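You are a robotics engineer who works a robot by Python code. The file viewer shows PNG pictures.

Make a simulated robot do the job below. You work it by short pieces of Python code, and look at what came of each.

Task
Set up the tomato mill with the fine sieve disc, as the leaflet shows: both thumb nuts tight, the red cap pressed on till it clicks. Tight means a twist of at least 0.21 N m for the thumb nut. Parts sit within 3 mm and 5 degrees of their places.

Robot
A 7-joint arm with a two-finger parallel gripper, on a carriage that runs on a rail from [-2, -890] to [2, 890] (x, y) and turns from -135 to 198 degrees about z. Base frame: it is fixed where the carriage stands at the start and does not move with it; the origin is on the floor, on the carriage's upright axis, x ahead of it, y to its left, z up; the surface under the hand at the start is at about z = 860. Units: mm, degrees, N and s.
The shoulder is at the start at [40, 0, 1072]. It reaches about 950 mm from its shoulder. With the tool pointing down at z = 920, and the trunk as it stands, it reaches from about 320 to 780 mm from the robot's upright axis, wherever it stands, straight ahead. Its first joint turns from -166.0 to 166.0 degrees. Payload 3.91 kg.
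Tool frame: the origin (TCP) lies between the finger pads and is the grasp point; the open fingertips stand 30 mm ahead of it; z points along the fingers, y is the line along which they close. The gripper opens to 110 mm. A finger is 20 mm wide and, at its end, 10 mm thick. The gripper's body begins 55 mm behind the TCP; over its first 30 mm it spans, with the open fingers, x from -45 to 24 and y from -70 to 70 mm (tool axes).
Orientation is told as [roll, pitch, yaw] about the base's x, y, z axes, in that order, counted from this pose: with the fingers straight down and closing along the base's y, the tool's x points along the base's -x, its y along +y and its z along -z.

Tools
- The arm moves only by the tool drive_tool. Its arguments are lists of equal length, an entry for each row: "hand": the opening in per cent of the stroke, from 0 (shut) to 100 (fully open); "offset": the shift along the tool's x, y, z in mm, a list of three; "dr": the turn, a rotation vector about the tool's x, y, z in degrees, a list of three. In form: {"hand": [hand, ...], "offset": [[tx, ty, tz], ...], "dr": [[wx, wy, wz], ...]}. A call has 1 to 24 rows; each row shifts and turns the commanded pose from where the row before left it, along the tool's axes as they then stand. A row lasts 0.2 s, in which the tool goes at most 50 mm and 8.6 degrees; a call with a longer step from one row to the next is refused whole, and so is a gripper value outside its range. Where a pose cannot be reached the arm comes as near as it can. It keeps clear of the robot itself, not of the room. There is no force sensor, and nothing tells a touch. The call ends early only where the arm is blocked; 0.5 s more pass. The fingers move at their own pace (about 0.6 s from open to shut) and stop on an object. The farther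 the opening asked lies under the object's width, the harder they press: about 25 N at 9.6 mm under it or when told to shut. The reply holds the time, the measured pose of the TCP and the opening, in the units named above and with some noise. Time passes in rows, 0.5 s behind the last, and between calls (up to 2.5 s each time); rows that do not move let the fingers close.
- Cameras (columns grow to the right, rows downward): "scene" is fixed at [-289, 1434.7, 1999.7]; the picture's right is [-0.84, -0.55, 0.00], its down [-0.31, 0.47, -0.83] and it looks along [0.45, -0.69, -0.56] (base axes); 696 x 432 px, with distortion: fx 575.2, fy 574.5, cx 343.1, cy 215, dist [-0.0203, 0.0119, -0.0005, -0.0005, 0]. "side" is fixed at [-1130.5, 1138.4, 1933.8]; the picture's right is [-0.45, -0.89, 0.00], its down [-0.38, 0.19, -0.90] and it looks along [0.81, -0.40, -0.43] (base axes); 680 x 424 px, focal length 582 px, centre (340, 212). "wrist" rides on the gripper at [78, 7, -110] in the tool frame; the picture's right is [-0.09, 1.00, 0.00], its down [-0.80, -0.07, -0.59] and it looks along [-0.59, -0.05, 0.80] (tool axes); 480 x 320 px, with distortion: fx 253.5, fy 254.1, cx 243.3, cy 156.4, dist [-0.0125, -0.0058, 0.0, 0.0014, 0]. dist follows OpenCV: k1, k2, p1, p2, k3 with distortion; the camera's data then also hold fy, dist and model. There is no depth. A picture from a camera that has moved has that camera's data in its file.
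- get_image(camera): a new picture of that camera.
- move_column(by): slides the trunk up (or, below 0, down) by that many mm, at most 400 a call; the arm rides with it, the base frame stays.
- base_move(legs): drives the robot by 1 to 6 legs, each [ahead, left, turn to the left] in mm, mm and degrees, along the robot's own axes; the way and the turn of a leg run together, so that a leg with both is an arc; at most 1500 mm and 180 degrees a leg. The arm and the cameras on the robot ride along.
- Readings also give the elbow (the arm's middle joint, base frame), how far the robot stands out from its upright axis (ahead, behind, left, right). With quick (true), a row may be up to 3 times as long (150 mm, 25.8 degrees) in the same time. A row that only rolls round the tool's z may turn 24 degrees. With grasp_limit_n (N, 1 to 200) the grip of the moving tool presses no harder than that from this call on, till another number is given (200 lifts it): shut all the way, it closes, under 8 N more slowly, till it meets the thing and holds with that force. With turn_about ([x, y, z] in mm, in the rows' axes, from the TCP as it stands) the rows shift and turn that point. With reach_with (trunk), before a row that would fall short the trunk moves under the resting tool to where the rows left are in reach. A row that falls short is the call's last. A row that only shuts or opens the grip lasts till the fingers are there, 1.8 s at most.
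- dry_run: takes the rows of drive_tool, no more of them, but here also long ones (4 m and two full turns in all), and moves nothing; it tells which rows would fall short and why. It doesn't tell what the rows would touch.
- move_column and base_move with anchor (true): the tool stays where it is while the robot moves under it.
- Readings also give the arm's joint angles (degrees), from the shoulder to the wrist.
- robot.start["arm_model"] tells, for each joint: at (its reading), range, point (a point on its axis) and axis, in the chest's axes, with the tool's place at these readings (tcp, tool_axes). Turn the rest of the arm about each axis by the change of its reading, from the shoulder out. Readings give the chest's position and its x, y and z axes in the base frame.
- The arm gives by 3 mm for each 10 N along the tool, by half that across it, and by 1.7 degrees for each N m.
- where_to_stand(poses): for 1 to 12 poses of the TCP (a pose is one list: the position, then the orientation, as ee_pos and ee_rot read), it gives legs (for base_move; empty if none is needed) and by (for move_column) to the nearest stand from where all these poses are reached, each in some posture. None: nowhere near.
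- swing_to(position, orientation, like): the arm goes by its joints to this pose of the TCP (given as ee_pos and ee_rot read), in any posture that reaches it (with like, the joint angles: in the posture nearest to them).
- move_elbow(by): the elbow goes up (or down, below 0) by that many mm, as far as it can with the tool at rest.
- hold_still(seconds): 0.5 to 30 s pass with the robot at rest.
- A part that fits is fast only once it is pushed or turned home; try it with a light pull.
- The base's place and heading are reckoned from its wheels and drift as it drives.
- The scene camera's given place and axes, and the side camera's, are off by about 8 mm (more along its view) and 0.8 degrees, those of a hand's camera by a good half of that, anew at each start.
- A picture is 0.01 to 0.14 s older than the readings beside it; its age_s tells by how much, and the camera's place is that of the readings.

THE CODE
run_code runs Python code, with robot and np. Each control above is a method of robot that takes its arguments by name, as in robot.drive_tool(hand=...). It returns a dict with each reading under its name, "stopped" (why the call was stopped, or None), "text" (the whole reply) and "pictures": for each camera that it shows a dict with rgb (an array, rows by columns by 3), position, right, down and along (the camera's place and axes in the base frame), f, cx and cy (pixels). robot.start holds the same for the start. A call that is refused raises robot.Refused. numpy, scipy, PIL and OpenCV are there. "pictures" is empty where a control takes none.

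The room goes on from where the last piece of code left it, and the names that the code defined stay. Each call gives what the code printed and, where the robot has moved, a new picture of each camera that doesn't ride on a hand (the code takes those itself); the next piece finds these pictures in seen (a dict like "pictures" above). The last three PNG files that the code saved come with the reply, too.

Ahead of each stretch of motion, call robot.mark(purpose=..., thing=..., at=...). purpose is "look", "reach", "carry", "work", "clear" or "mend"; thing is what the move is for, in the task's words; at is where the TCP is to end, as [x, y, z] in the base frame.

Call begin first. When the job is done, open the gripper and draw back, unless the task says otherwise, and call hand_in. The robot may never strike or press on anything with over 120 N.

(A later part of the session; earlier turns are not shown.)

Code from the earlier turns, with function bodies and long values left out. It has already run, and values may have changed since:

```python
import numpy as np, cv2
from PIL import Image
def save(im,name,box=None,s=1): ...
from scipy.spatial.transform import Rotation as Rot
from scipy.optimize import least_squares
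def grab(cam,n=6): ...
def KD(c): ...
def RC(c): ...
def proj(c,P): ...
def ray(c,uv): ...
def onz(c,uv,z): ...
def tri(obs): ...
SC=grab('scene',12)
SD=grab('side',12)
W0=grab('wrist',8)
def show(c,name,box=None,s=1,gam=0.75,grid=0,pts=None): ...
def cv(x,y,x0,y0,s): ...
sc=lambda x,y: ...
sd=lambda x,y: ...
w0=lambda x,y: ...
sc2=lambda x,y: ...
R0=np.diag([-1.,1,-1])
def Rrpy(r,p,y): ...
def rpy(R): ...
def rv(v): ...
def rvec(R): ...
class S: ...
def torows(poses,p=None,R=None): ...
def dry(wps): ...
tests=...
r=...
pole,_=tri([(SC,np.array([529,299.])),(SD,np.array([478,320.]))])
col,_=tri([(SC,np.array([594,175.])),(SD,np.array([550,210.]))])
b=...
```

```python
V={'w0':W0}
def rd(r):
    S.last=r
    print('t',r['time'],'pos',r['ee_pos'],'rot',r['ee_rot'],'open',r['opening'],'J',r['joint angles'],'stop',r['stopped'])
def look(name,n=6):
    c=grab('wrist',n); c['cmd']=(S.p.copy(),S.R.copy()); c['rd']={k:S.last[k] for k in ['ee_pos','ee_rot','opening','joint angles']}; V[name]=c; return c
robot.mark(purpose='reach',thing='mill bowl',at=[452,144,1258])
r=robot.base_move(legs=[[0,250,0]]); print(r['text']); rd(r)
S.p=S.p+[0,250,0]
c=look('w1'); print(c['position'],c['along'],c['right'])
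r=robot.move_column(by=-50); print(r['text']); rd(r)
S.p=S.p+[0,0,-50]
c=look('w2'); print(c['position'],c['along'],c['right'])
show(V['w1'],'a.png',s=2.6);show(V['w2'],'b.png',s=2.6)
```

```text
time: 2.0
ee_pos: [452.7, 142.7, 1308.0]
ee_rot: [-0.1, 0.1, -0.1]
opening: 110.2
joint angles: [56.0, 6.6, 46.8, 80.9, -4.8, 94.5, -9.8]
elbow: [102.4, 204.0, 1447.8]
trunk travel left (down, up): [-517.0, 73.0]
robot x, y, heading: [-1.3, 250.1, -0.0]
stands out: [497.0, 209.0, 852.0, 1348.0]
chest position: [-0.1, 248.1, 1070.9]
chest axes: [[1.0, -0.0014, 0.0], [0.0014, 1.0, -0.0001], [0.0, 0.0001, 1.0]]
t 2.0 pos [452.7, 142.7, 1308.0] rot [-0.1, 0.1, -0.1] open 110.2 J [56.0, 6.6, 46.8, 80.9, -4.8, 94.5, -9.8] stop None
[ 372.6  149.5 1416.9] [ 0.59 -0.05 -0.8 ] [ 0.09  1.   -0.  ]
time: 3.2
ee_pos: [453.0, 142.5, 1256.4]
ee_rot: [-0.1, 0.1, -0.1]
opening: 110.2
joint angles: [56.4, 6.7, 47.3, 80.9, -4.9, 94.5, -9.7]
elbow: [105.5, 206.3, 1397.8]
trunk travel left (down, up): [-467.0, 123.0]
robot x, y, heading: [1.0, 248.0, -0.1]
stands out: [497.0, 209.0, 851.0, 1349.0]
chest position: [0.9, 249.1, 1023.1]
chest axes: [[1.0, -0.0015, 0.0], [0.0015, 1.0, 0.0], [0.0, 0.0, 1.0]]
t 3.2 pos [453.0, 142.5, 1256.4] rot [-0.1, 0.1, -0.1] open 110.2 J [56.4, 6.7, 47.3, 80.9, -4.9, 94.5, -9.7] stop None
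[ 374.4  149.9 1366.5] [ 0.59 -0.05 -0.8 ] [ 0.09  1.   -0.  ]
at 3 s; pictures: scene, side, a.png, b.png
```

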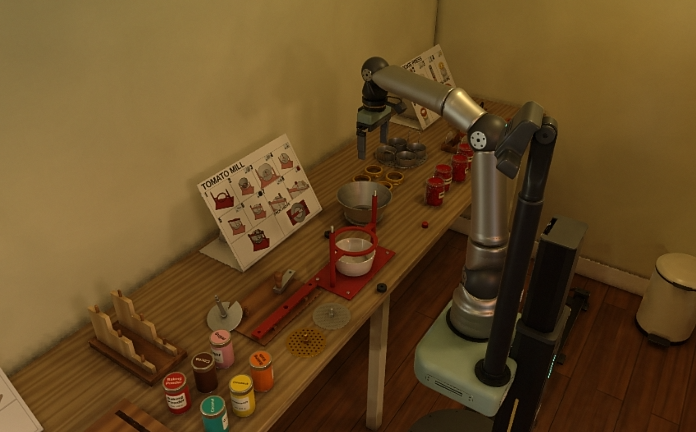

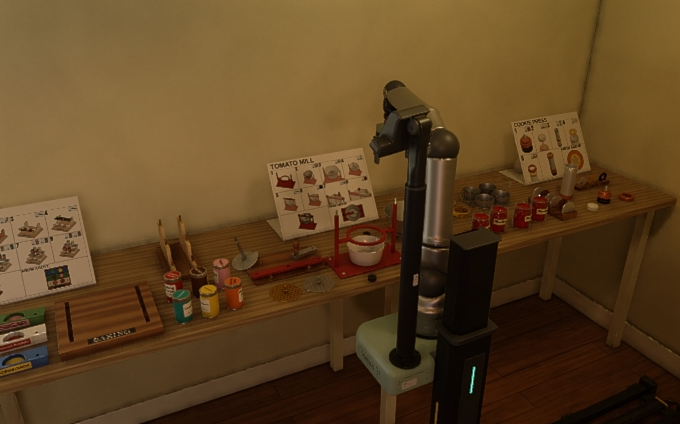

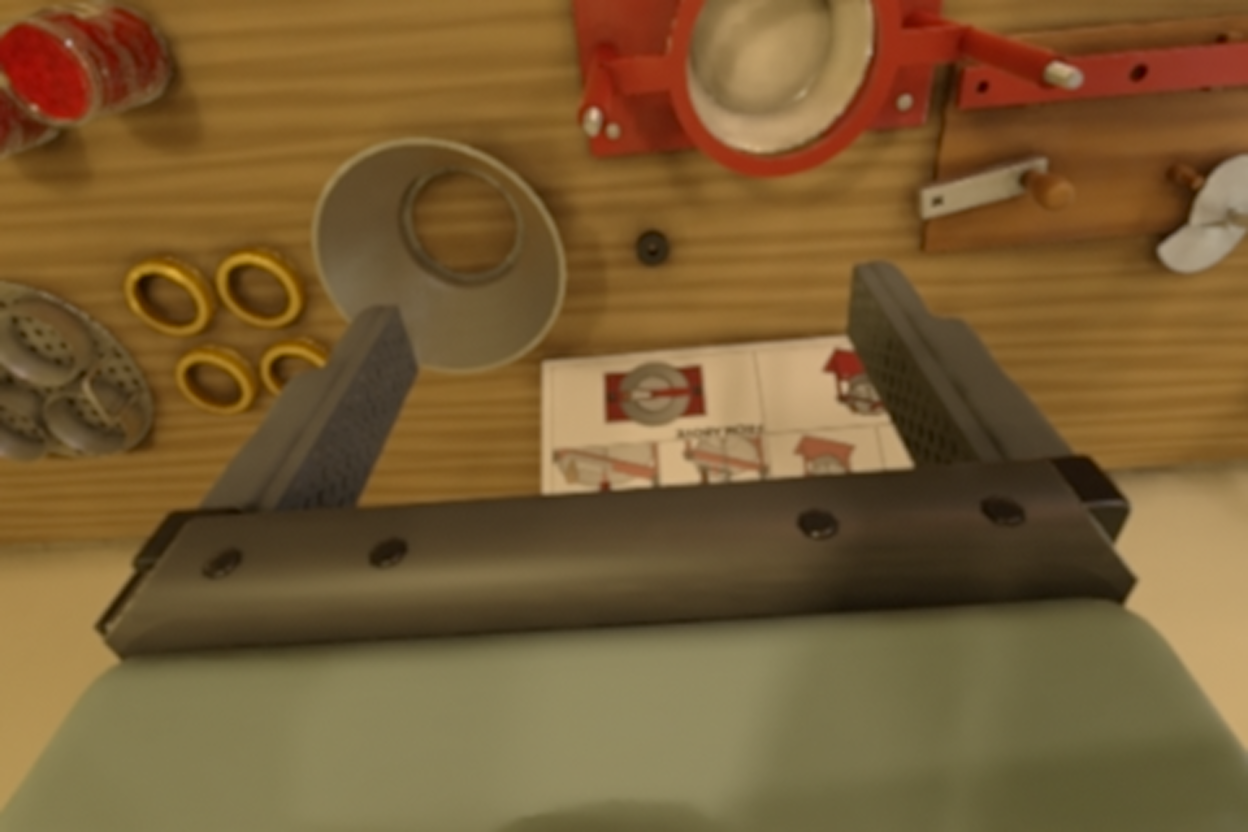

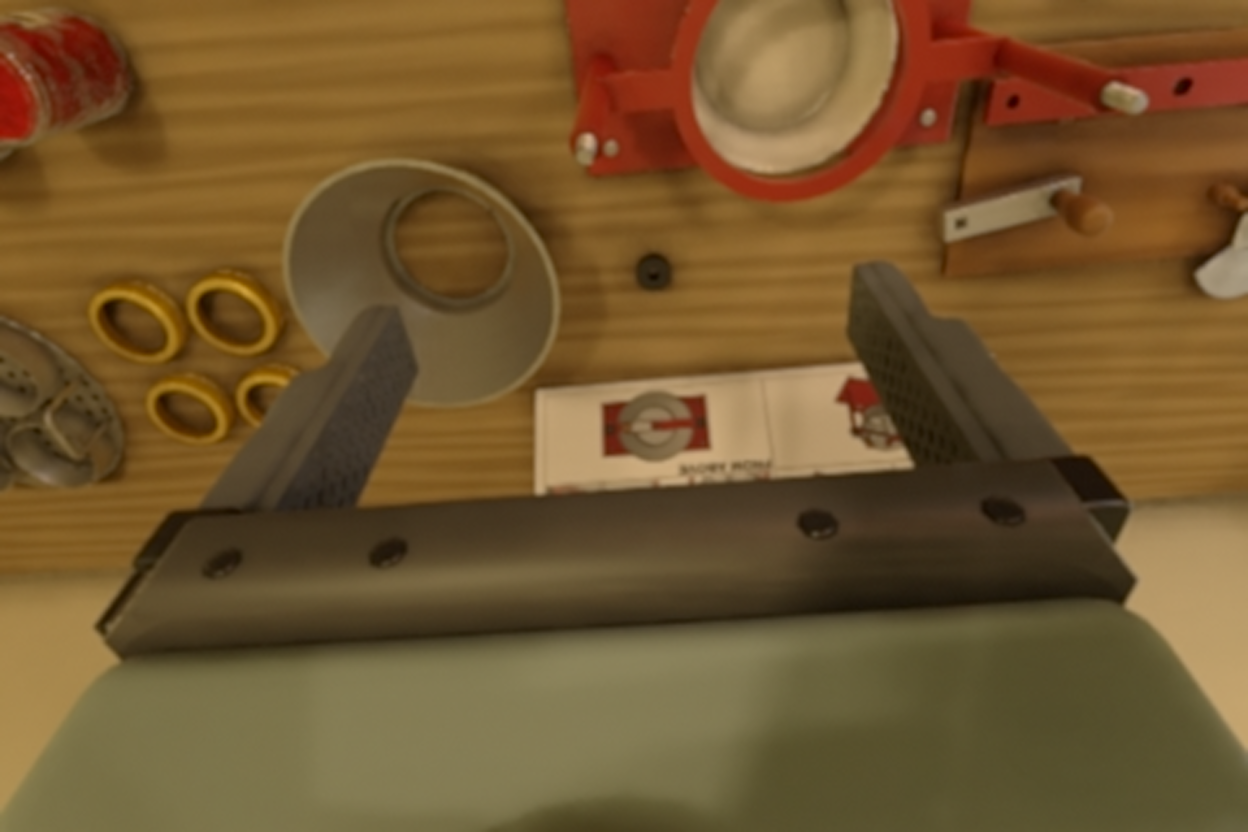

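```python
# nominal mount from the readings
Ms=[];ts=[]
for k,o in [('w0',robot.start)]+[(k,V[k]['rd']) for k in ('w1','w2')]:
    c=V[k]; R=Rrpy(*o['ee_rot']); Ms.append(RC(c)@R); ts.append(R.T@(c['position']-np.array(o['ee_pos'])))
    print(np.round(Ms[-1],4).tolist(),ts[-1])
MC0=Rot.from_matrix(Ms).mean().as_matrix(); TC0=np.array([78,7,-110.])
def camat(p,R,M=None,T=None,base=None):
    M=MC0 if M is None else M; T=TC0 if T is None else T
    c=dict(W0 if base is None else base); A=M@R.T; c.update(position=p+R@T,right=A[0],down=A[1],along=A[2]); return c
TL,_=tri([(SC,cv(50,418,190,125,7)),(SD,cv(60,213,260,140,9))]); TR,_=tri([(SC,cv(668,58,190,125,7)),(SD,cv(922,70,260,140,9))]); print(TL,TR)
LF=np.array([[708,463,881],[710,50,880],TR,TL])-[0,20,20]
for p,o in [([500,150,1210],(0,-35,15)),([520,140,1200],(0,-35,20)),([540,150,1200],(0,-30,25)),([530,140,1200],(-10,-38,30)),([550,160,1190],(0,-35,20))]:
    c=camat(np.array(p,float),Rrpy(*o)); print(p,o,c['position'],proj(c,LF).round().tolist(),np.linalg.norm(LF.mean(0)-c['position']))
show(V['w2'],'a.png',(100,0,300,170),6,grid=20)
show(V['w1'],'b.png',(100,0,300,170),6,grid=20)
show(V['w1'],'c.png',(330,0,480,120),8,grid=20)
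```

```text
[[-0.0882, 0.9961, -0.0037], [-0.7988, -0.073, -0.5971], [-0.595, -0.0497, 0.8022]] [  77.59    8.71 -108.78]
[[-0.0882, 0.9961, -0.0018], [-0.7993, -0.0719, -0.5966], [-0.5944, -0.0512, 0.8026]] [  80.3     6.47 -108.77]
[[-0.0882, 0.9961, -0.0009], [-0.7992, -0.0713, -0.5969], [-0.5946, -0.0519, 0.8023]] [  78.8     7.07 -109.98]
[ 850.81  464.2  1145.08] [ 847.93   52.32 1144.2 ]
[500, 150, 1210] (0, -35, 15) [ 375.53  123.89 1255.37] [[360.0, 22.0], [138.0, -5.0], [142.0, 171.0], [344.0, 171.0]] 494.8539397089572
[520, 140, 1200] (0, -35, 20) [ 398.28  103.15 1245.37] [[356.0, 28.0], [129.0, -19.0], [127.0, 172.0], [335.0, 177.0]] 476.4623686895256
[540, 150, 1200] (0, -30, 25) [ 425.97  104.55 1256.26] [[341.0, 48.0], [118.0, -18.0], [99.0, 179.0], [321.0, 194.0]] 460.3639829911782
[530, 140, 1200] (-10, -38, 30) [ 406.66   98.81 1236.38] [[376.0, 27.0], [146.0, -65.0], [119.0, 140.0], [328.0, 175.0]] 466.28468467638896
[550, 160, 1190] (0, -35, 20) [ 428.28  123.15 1235.37] [[359.0, 18.0], [110.0, -37.0], [109.0, 172.0], [337.0, 178.0]] 441.742633879927
at 3 s; pictures: a.png, b.png, c.png
```

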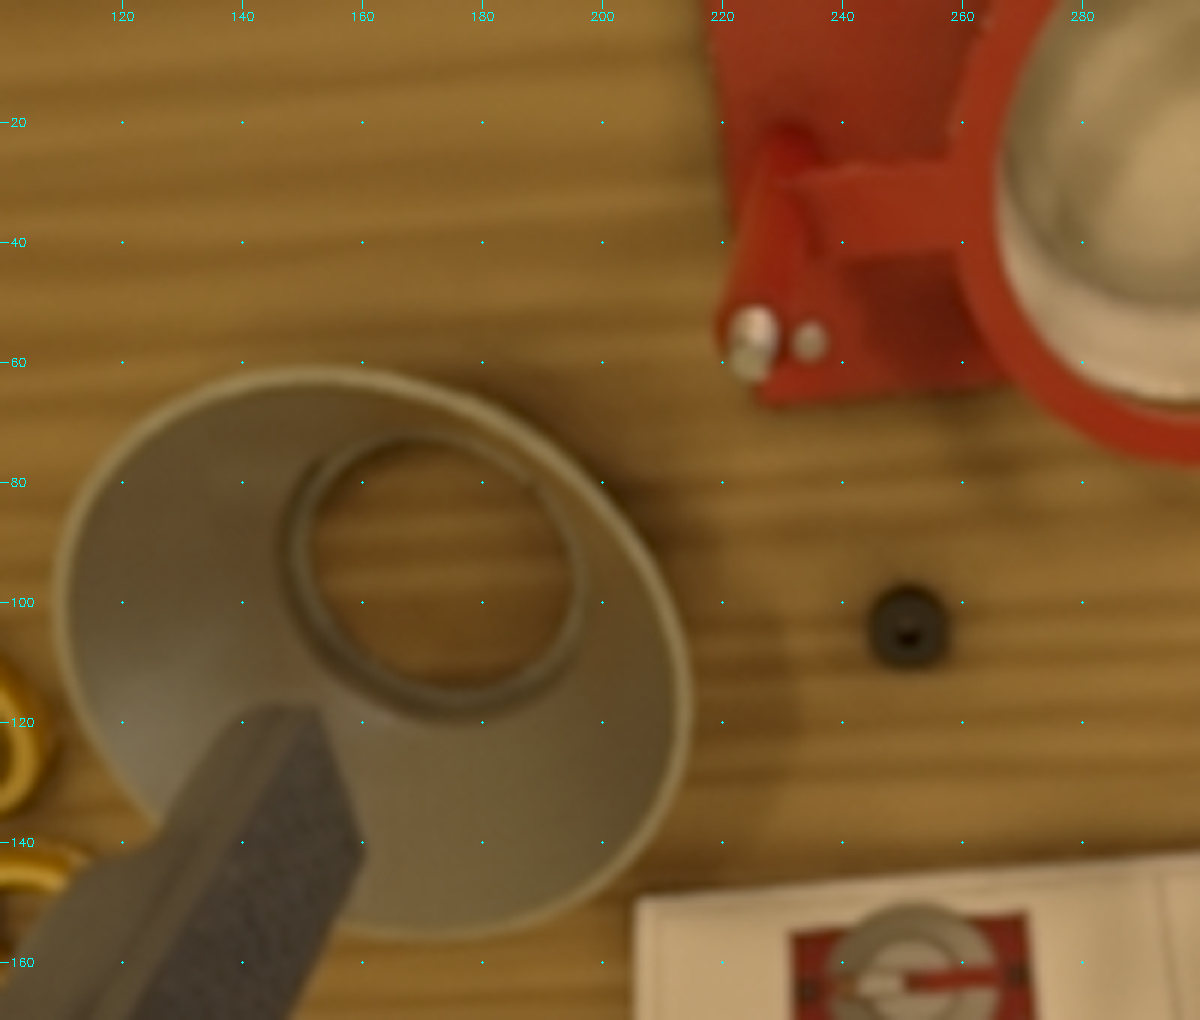

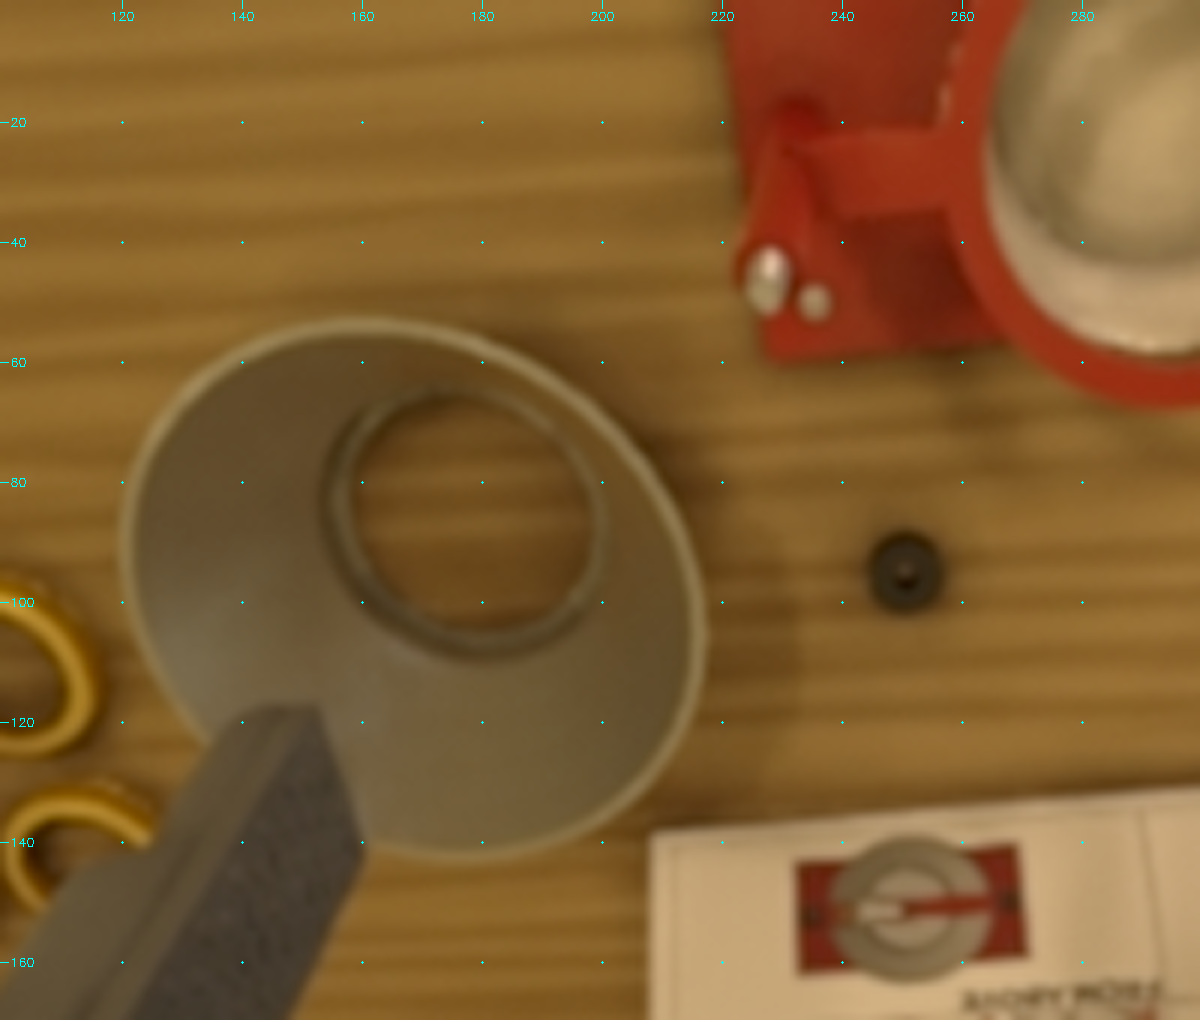

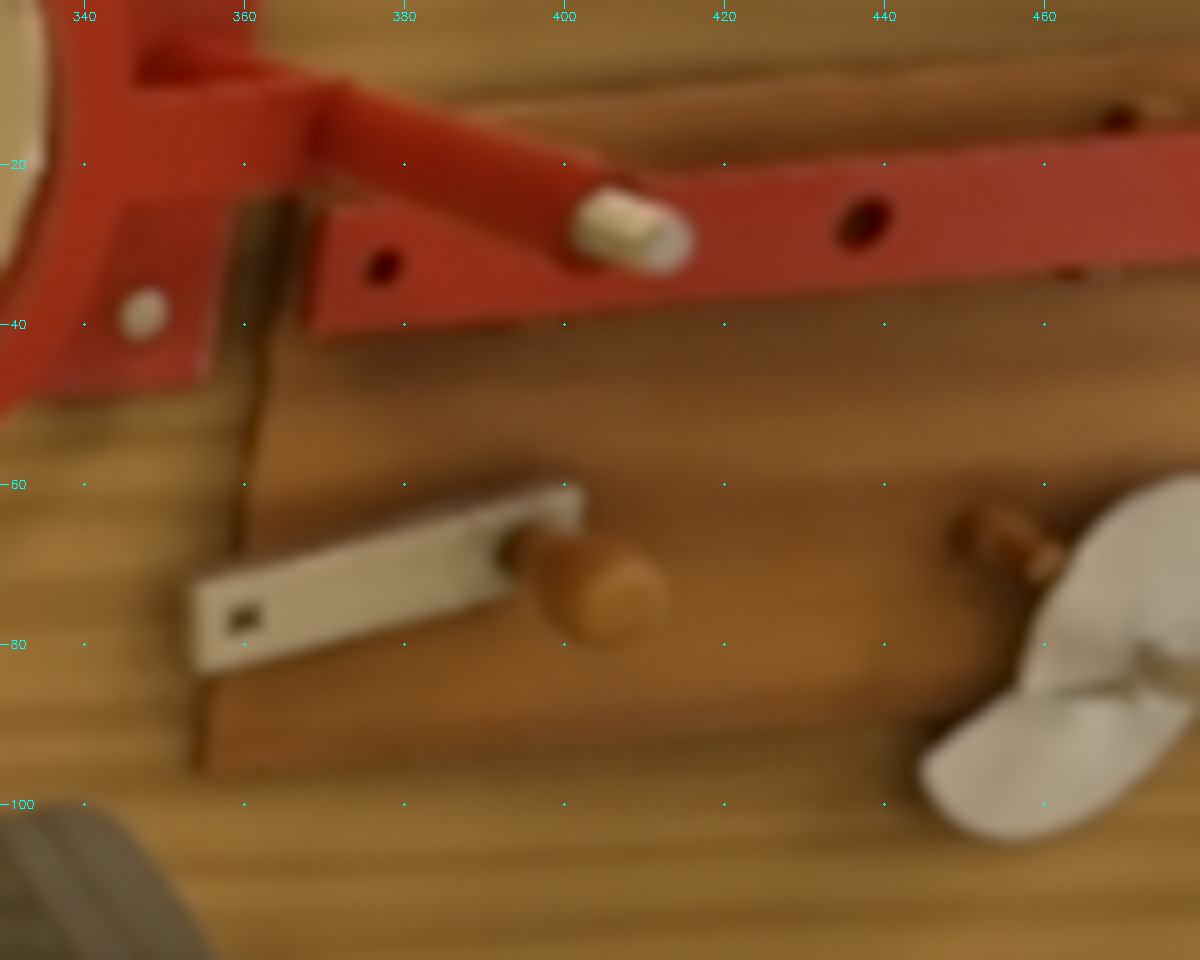

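```python
from scipy.spatial.transform import Slerp
from scipy.ndimage import gaussian_filter1d
def plan(wps,v=42,w=8.0,blend=0.7,ease=True,p0=None,R0_=None,h0=None):
    """wps: (p,R[,h[,v]]) ; returns row poses along a corner-rounded path"""
    P=[S.p if p0 is None else p0];Q=[S.R if R0_ is None else R0_];H=[S.h if h0 is None else h0];T=[0.]
    for wp in wps:
        p=np.array(wp[0],float);R=Q[-1] if wp[1] is None else wp[1]
        h=wp[2] if len(wp)>2 and wp[2] is not None else H[-1]; vv=wp[3] if len(wp)>3 else v
        d=rvec(Q[-1].T@R); a=np.linalg.norm(d)
        T.append(T[-1]+max(np.linalg.norm(p-P[-1])/vv,a/w,0.3)); P.append(p);Q.append(R);H.append(h)
    T=np.array(T);P=np.array(P)
    dt=0.02; pad=2.5*blend
    ts=np.arange(-pad-1,T[-1]+pad+1,dt); tc=np.clip(ts,0,T[-1])
    X=np.stack([np.interp(tc,T,P[:,i]) for i in range(3)],1); Hh=np.interp(tc,T,H)
    q=Slerp(T,Rot.from_matrix(Q))(tc).as_quat()
    for i in range(1,len(q)):
        if q[i]@q[i-1]<0:q[i]=-q[i]
    if blend>0:
        X=gaussian_filter1d(X,blend/dt,axis=0,mode='nearest');q=gaussian_filter1d(q,blend/dt,axis=0,mode='nearest')
    e=blend*0.8 if ease else 0
    n=max(1,int(np.ceil(T[-1]+2*e))); tt=np.linspace(-e,T[-1]+e,n+1)[1:]
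    out=[]
    for t in tt:
        i=int(round((t-ts[0])/dt)); out.append((X[i].copy(),Rot.from_quat(q[i]).as_matrix(),Hh[i]))
    out[-1]=(P[-1].copy(),Q[-1].copy(),H[-1])
    return out
def chk(poses):
    rows=torows(poses); m=(max(np.linalg.norm(o) for o in rows['offset']),max(np.linalg.norm(o) for o in rows['dr']))
    sub=poses if len(poses)<=24 else [poses[i] for i in np.linspace(0,len(poses)-1,24).round().astype(int)]
    t=robot.dry_run(**torows(sub))['text']; print(len(poses),'rows, max step',np.round(m,1),t[:300]); return 'every row is in reach' in t
def run(poses,**kw):
    for i in range(0,len(poses),24):
        ch=poses[i:i+24]; r=robot.drive_tool(**torows(ch),**kw)
        S.p,S.R,S.h=ch[-1][0].copy(),ch[-1][1].copy(),ch[-1][2]; rd(r)
        dp=np.array(r['ee_pos'])-S.p; dr=rvec(Rrpy(*r['ee_rot'])@S.R.T)
        print('   cmd',S.p,rpy(S.R),'err',dp,dr); S.log.append((S.p.copy(),S.R.copy(),r['ee_pos'],r['ee_rot'],r['joint angles'],r['chest position']))
        if r['stopped']: print(r['text']); return r
    return r
def go(wps,kw={},**k):
    ps=plan(wps,**k)
    if not chk(ps): raise RuntimeError('not in reach')
    return run(ps,**kw)
S.p=np.array([452.6,142.7,1257.3])
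robot.mark(purpose='look',thing='leaflet',at=[570,135,1170])
r=go([([570,135,1170],Rrpy(0,-38,25),60)])
c=look('w3',10); print(r['text'])
im=dict(c); im['rgbf']=c['rgbf'][::-1,::-1]; show(im,'a.png',(90,110,420,320),4.2,gam=0.9)
show(c,'b.png',s=2.6)
```

```text
7 rows, max step [25.2  7.8] every row is in reach
t 5.2 pos [569.5, 133.7, 1171.0] rot [-0.3, -37.8, 24.8] open 66.1 J [64.5, 11.4, 49.1, 97.7, 21.8, 47.9, -53.7] stop None
   cmd [ 570.  135. 1170.] [ -0. -38.  25.] err [-0.5 -1.3  1. ] [-0.3   0.08 -0.38]
time: 5.2
ee_pos: [569.5, 133.7, 1171.0]
ee_rot: [-0.3, -37.8, 24.8]
opening: 66.1
joint angles: [64.5, 11.4, 49.1, 97.7, 21.8, 47.9, -53.7]
elbow: [110.4, 172.2, 1389.8]
joints allow a turn about the tool's z of: [230.0, -180.0]
trunk travel left (down, up): [-467.0, 123.0]
robot x, y, heading: [1.0, 248.0, -0.1]
stands out: [610.0, 209.0, 851.0, 1349.0]
chest position: [0.9, 249.0, 1023.1]
chest axes: [[1.0, -0.0015, 0.0], [0.0015, 1.0, 0.0001], [0.0, -0.0001, 1.0]]
at 5 s; pictures: scene, side, a.png, b.png
```

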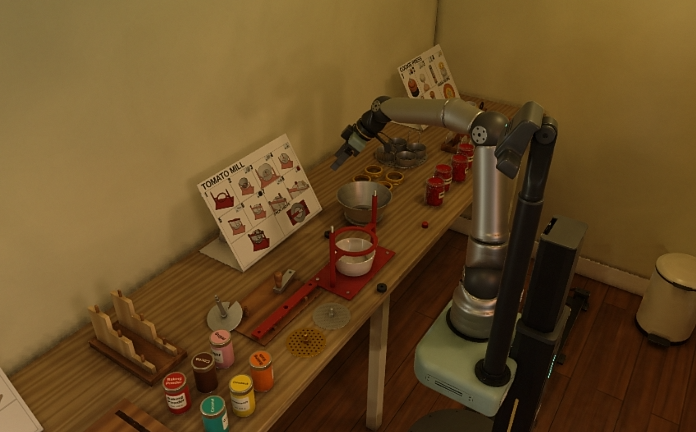

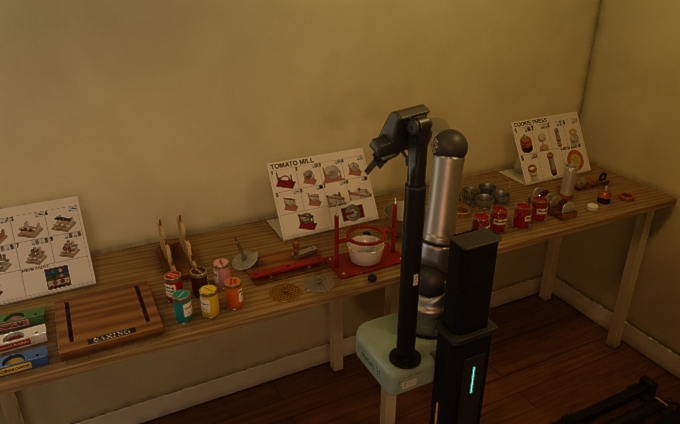

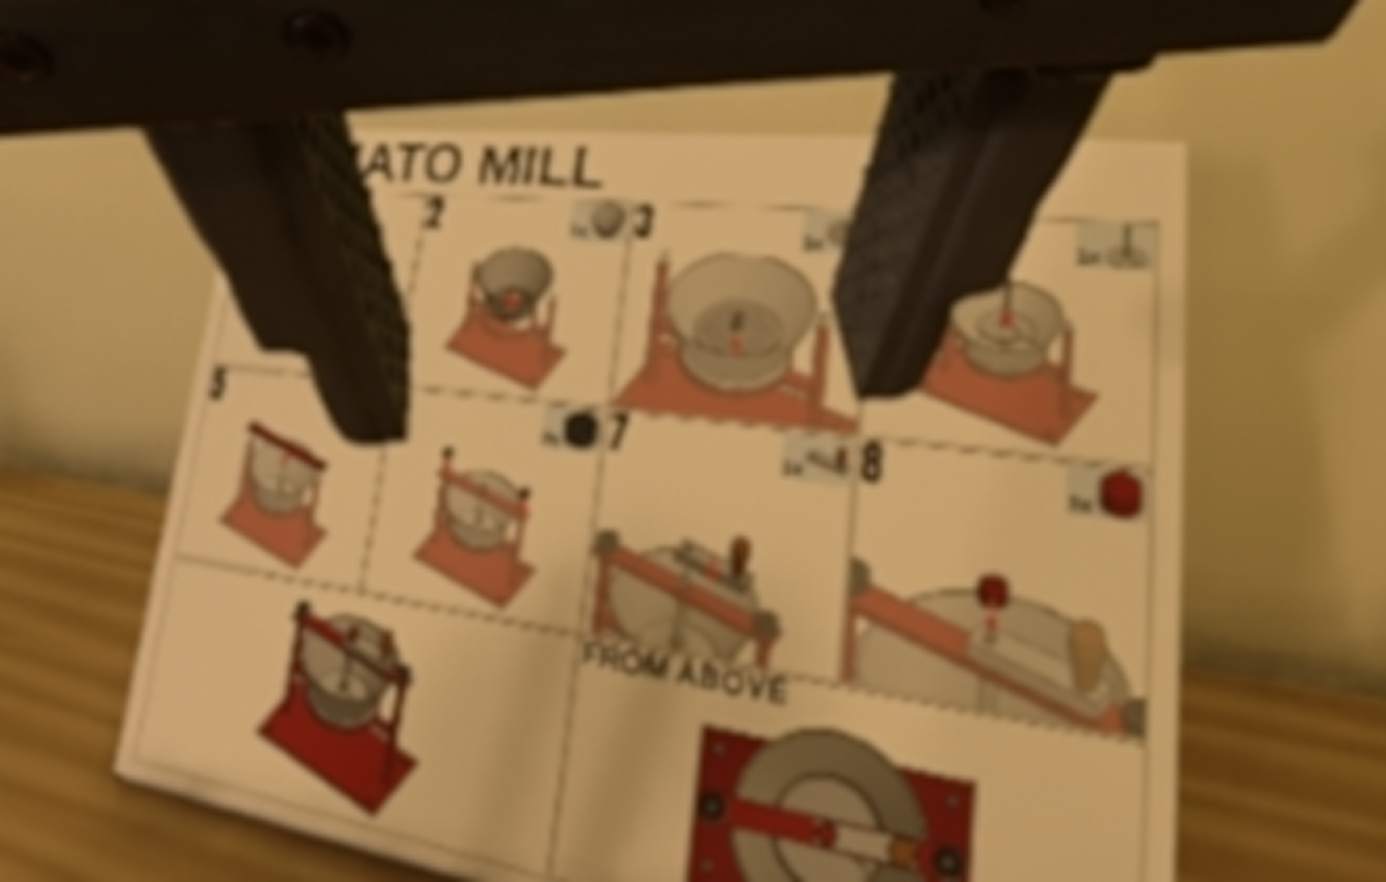

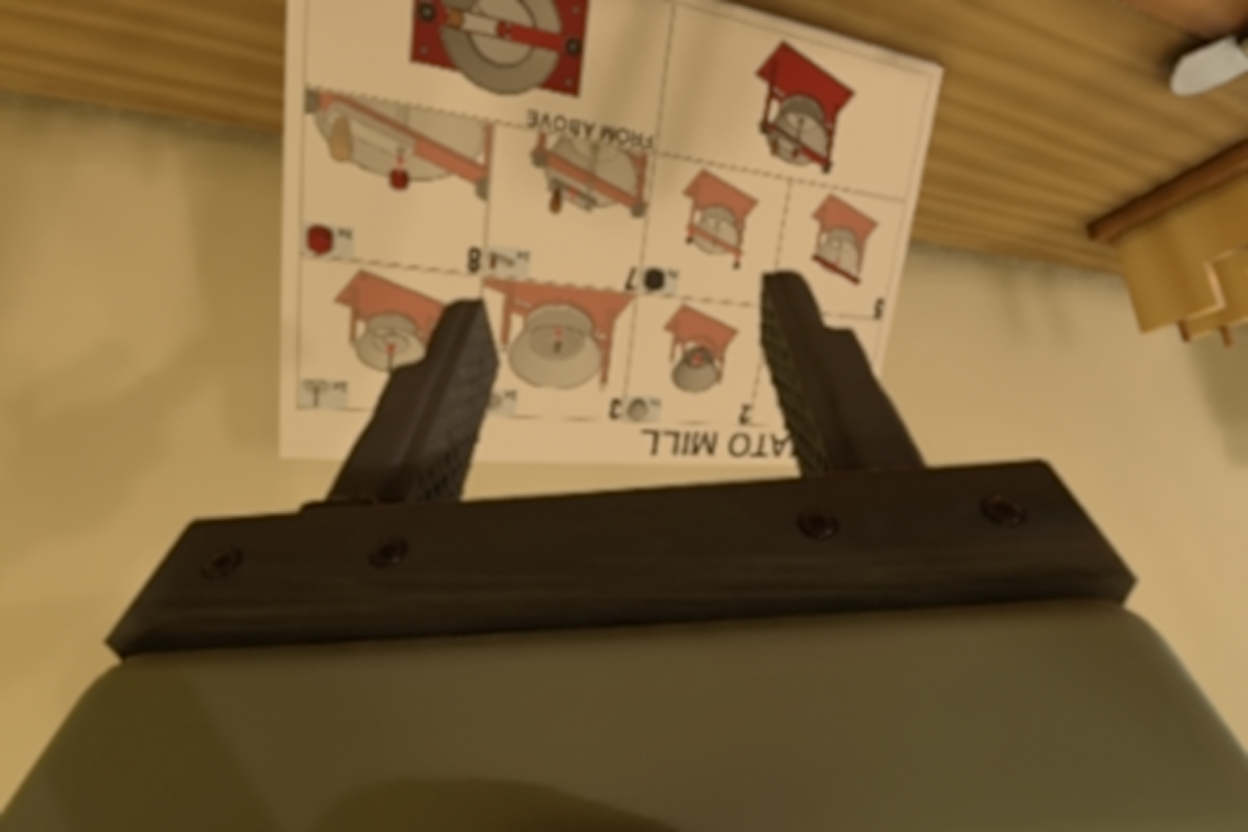

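```python
from scipy.ndimage import map_coordinates, gaussian_filter
def circ(cen,r,n=72,ax=None,a0=0,a1=360):
    t=np.radians(np.linspace(a0,a1,n,endpoint=(a1-a0)<360)); P=np.c_[np.cos(t),np.sin(t),0*t]*r
    if ax is not None:
        ax=np.array(ax,float)/np.linalg.norm(ax); k=np.cross([0,0,1],ax); s=np.linalg.norm(k)
        if s>1e-9: P=P@Rot.from_rotvec(k/s*np.arctan2(s,ax[2])).as_matrix().T
    return P+np.array(cen,float)
def chan(c,ch):
    f=c['rgbf']
    if ch=='g': return f.mean(2)
    if ch=='red': return (f[...,0]-2*f[...,1])/(f.sum(2)+20)*300
    if ch=='blue': return (f[...,2])/(f.sum(2)+10)*600
    if ch=='G': return f[...,1]
    if ch=='B': return f[...,2]
    if ch=='R': return f[...,0]
def edges(c,P,mode,hw=4,ch='g',closed=True,thr=2,mask=None):
    """mode: 'ridge','valley','+' (rises outward),'-' (falls outward),'abs'"""
    uv=proj(c,P); t=(np.roll(uv,-1,0)-np.roll(uv,1,0)) if closed else np.gradient(uv,axis=0)
    t/=np.linalg.norm(t,axis=1,keepdims=True); n=np.c_[t[:,1],-t[:,0]]
    if closed or len(P)>2:
        if np.mean(np.sum(n*(uv-uv.mean(0)),1))<0: n=-n
    G=chan(c,ch); s=np.arange(-hw-2,hw+2.01,.1); out=[];idx=[]
    for i,(p,nn,tt) in enumerate(zip(uv,n,t)):
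        if not(3<p[0]<G.shape[1]-4 and 3<p[1]<G.shape[0]-4): continue
        if mask is not None and not mask(p): continue
        pr=np.mean([map_coordinates(G,[(p[1]+s*nn[1]+k*tt[1]),(p[0]+s*nn[0]+k*tt[0])],order=1,mode='nearest') for k in(-.7,0,.7)],0)
        if mode in('ridge','valley'):
            d=-gaussian_filter1d(pr,9,order=2,mode='nearest')*100*(1 if mode=='ridge' else -1)
        else:
            d=gaussian_filter1d(pr,7,order=1,mode='nearest')*10; d={'+':d,'-':-d,'abs':abs(d)}[mode]
        d[abs(s)>hw]=-1e9; j=np.argmax(d)
        if d[j]>thr and abs(s[j])<hw-.15: out.append(p+nn*s[j]); idx.append(i)
    return np.array(out).reshape(-1,2)
def circ_res(c,uv,cen,r,ax=(0,0,1)):
    # residual in pixels of edge points against a circle
    q=proj(c,circ(cen,r,180,ax)); d=uv[:,None]-q[None]; j=np.argmin((d**2).sum(2),1)
    t=np.roll(q,-1,0)-np.roll(q,1,0); t/=np.linalg.norm(t,axis=1,keepdims=True); n=np.c_[t[:,1],-t[:,0]]
    return np.sum((uv-q[j])*n[j],1)
def fitcirc(obs,x0,fixz=None,fixr=None):
    def un(x):
        return [x[0],x[1],x[2] if fixz is None else fixz],x[3] if fixr is None else fixr
    f=lambda x:np.concatenate([circ_res(c,uv,*un(x)) for c,uv in obs])
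    s=least_squares(f,x0,loss='soft_l1',f_scale=.3); cen,r=un(s.x); return np.r_[cen,r],np.std(s.fun)
z2=lambda pts:np.array([cv(x,y,100,0,6) for x,y in pts]); z0=lambda pts:np.array([cv(x,y,230,0,5) for x,y in pts])
obs=[(V['w2'],z2([(310,373),(60,590),(683,700),(430,933),(610,520),(620,870),(100,760),(450,398)])),(V['w1'],z2([(360,324),(126,540),(700,630),(450,858),(620,440),(620,795),(165,690)])),(W0,z0([(350,196),(79,460),(568,400),(300,665),(520,260),(450,615)]))]
x,e=fitcirc(obs,[590,0,940,90]); print(x,e)
def nofinger(c):
    return lambda p: True
E={}
for k in ['w0','w1','w2']:
    E[k,'rim']=edges(V[k],circ(x[:3],x[3]),'ridge',hw=2.5,thr=4)
RIM,e=fitcirc([(V[k],E[k,'rim']) for k in ['w0','w1','w2']],x); print(RIM,e)
obs=[(V['w2'],z2([(310,550),(450,690),(578,580),(420,447),(350,645),(540,660),(345,475)])),(V['w1'],z2([(348,500),(480,632),(594,530),(450,400),(385,590),(560,605)])),(W0,z0([(185,385),(290,478),(392,365),(300,275),(355,440),(215,310)]))]
HOLE,e=fitcirc(obs,[590,0,865,45]); print(HOLE,e)
obs=[(V['w2'],z2([(277,540),(450,724),(340,665),(540,690)])),(V['w1'],z2([(320,500),(480,662),(375,610),(570,622)])),(W0,z0([(168,385),(285,505),(415,365),(300,260),(375,455)]))]
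x2,e=fitcirc(obs,[590,0,875,52]); print(x2,e)
show(V['w2'],'a.png',(100,40,230,170),8,pts=np.r_[E['w2','rim'],proj(V['w2'],circ(HOLE[:3],HOLE[3])),proj(V['w2'],circ(x2[:3],x2[3]))])
show(SC,'b.png',(325,170,405,235),12,grid=10)
show(SD,'c.png',(370,190,445,245),12,grid=10)
```

```text
[571.84 -16.66 951.24  93.21] 0.5826464063964351
[572.43 -16.82 950.03  93.38] 0.288965754338351
[573.57 -17.16 861.53  45.63] 0.5312068314879742
[572.31 -17.38 871.24  53.06] 0.6339110863920043
at 5 s; pictures: a.png, b.png, c.png
```

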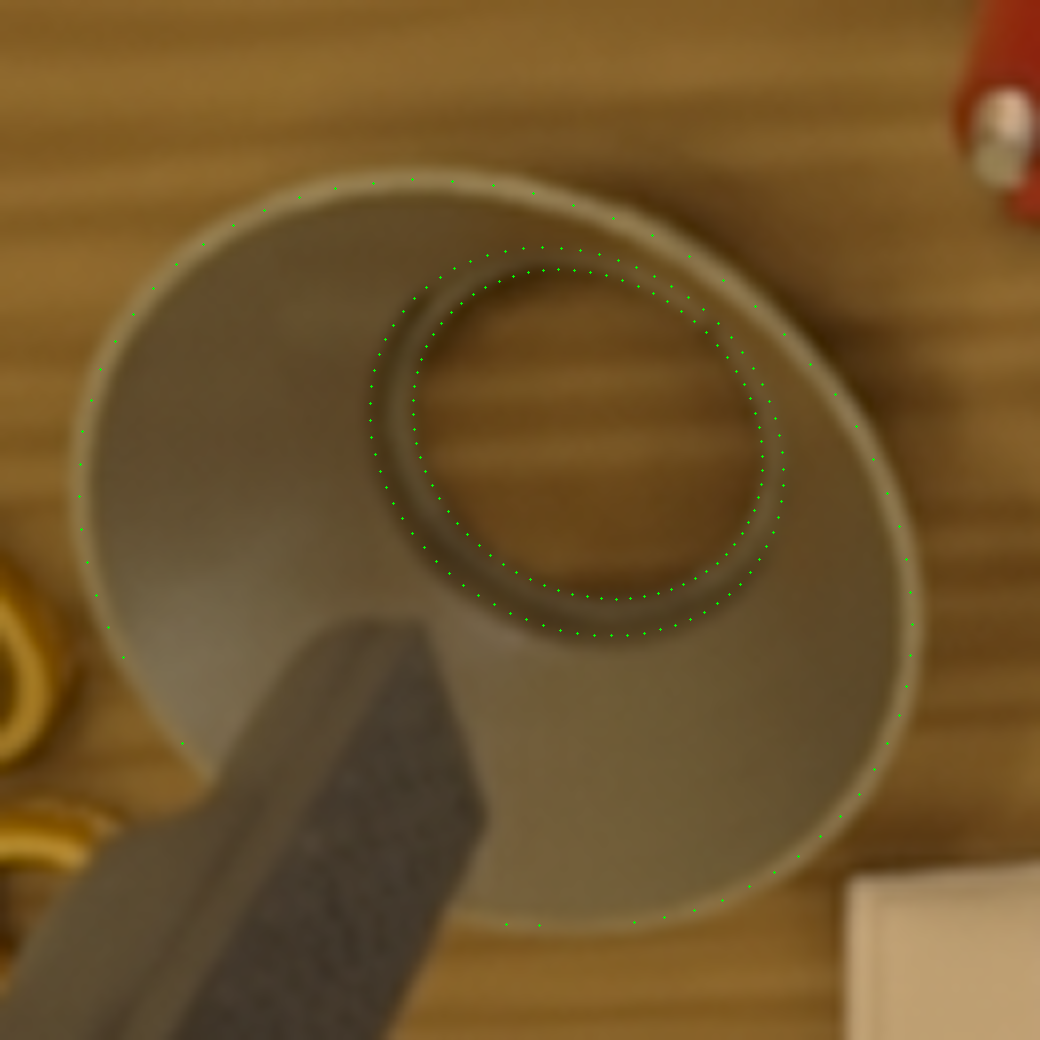

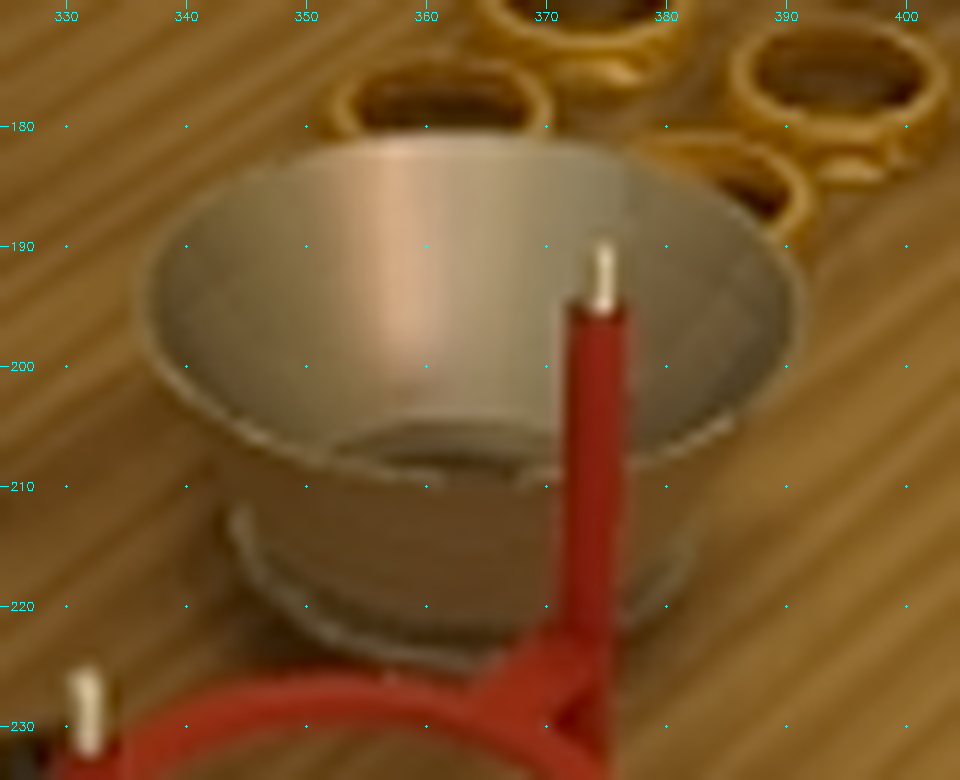

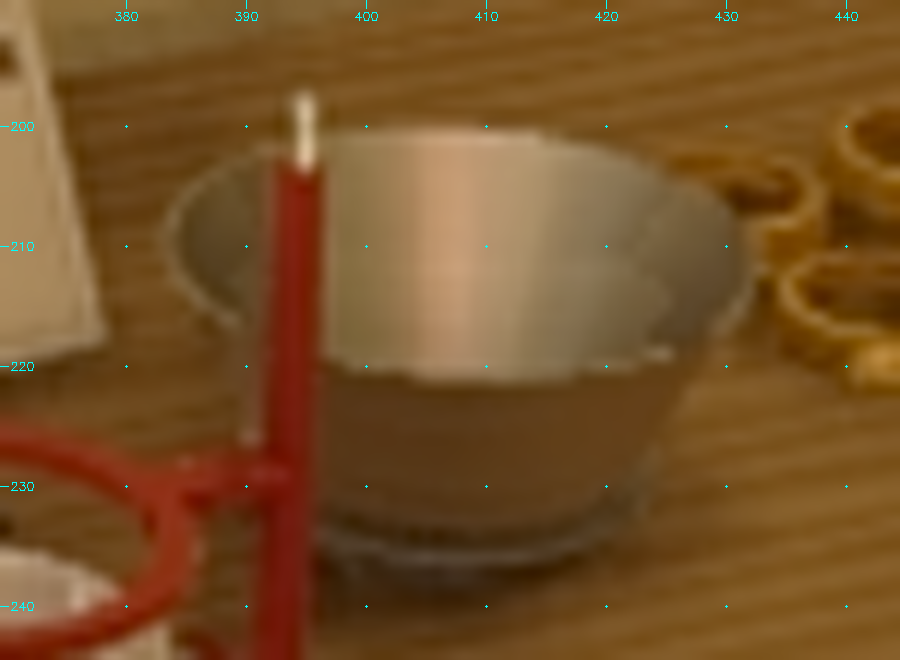

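```python
Rb=Rrpy(-26,0,90)
rimpt=np.array([RIM[0]-RIM[3],RIM[1],RIM[2]])
pre=rimpt-80*Rb[:,2]
robot.mark(purpose='reach',thing='mill bowl',at=(rimpt+6*Rb[:,2]).tolist())
r=go([([480,10,1110],Rrpy(-22,-8,80),45),(pre,Rb,38)])
c=look('w4',8); show(c,'a.png',s=2.6,grid=40)
```

```text
11 rows, max step [35.7  7.8] every row is in reach
t 8.7 pos [443.9, -17.3, 1020.5] rot [-26.2, 0.0, 90.0] open 41.3 J [87.5, 14.9, 53.4, 117.2, 6.8, 32.8, -132.4] stop None
   cmd [ 443.98  -16.82 1021.94] [-26.   0.  90.] err [-0.08 -0.48 -1.44] [-0.  -0.2 -0. ]
at 9 s; pictures: scene, side, a.png
```

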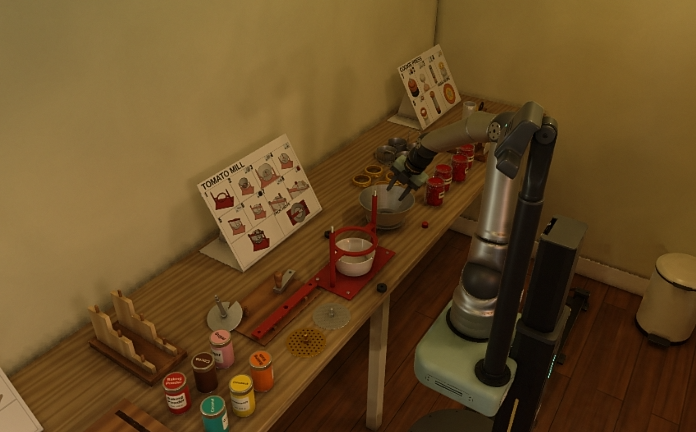

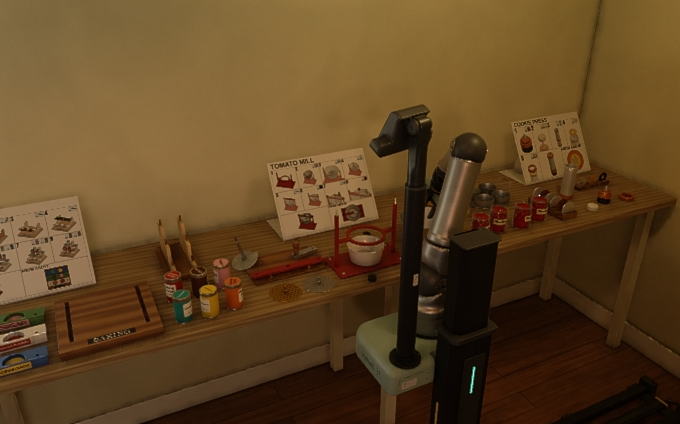

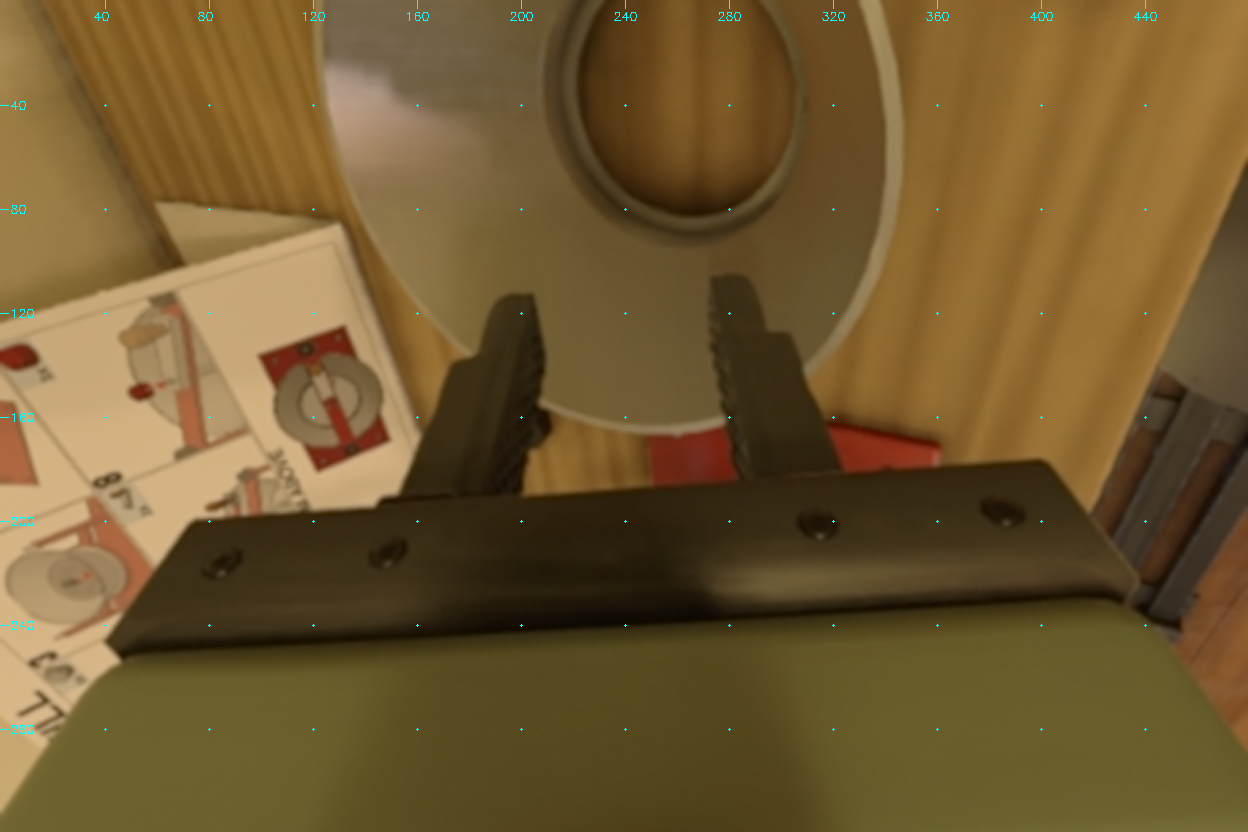

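```python
SC1=grab('scene',10); SD1=grab('side',10)
d=np.abs(SC1['rgbf']-SC['rgbf']).mean(2)
Image.fromarray(np.clip(d*5,0,255).astype(np.uint8)[120:400,170:520]).resize((1050,840)).save('b.png')
show(SC1,'c.png',(300,130,480,300),6,grid=20)
c=V['w4']
z4=lambda pts:np.array([cv(x,y,0,0,2.6) for x,y in pts])
rp=z4([(320,60),(338,170),(390,275),(455,345),(600,423),(660,431),(715,423),(825,358),(878,255),(895,140),(872,15)])
x,e=fitcirc([(c,rp)],[500,-30,950,93.4],fixr=93.4); print(x,e)
x,e=fitcirc([(c,rp)],[500,-30,950,93.4],fixz=950); print(x,e)
hp=z4([(580,80),(595,15),(600,160),(690,216),(765,185),(796,100),(770,12)])
xh,e=fitcirc([(c,hp)],[500,-30,862,45.6],fixr=45.6); print(xh,e)
show(c,'a.png',(100,0,380,190),4.5,pts=np.r_[proj(c,circ(x[:3],x[3])),proj(c,circ(xh[:3],xh[3]))])
```

```text
[500.7  -35.71 950.29  93.4 ] 0.8288519026599577
[500.9  -35.6  950.    93.57] 0.8288627125274787
[499.47 -36.73 862.33  45.6 ] 0.3015376287626463
at 9 s; pictures: b.png, c.png, a.png
```

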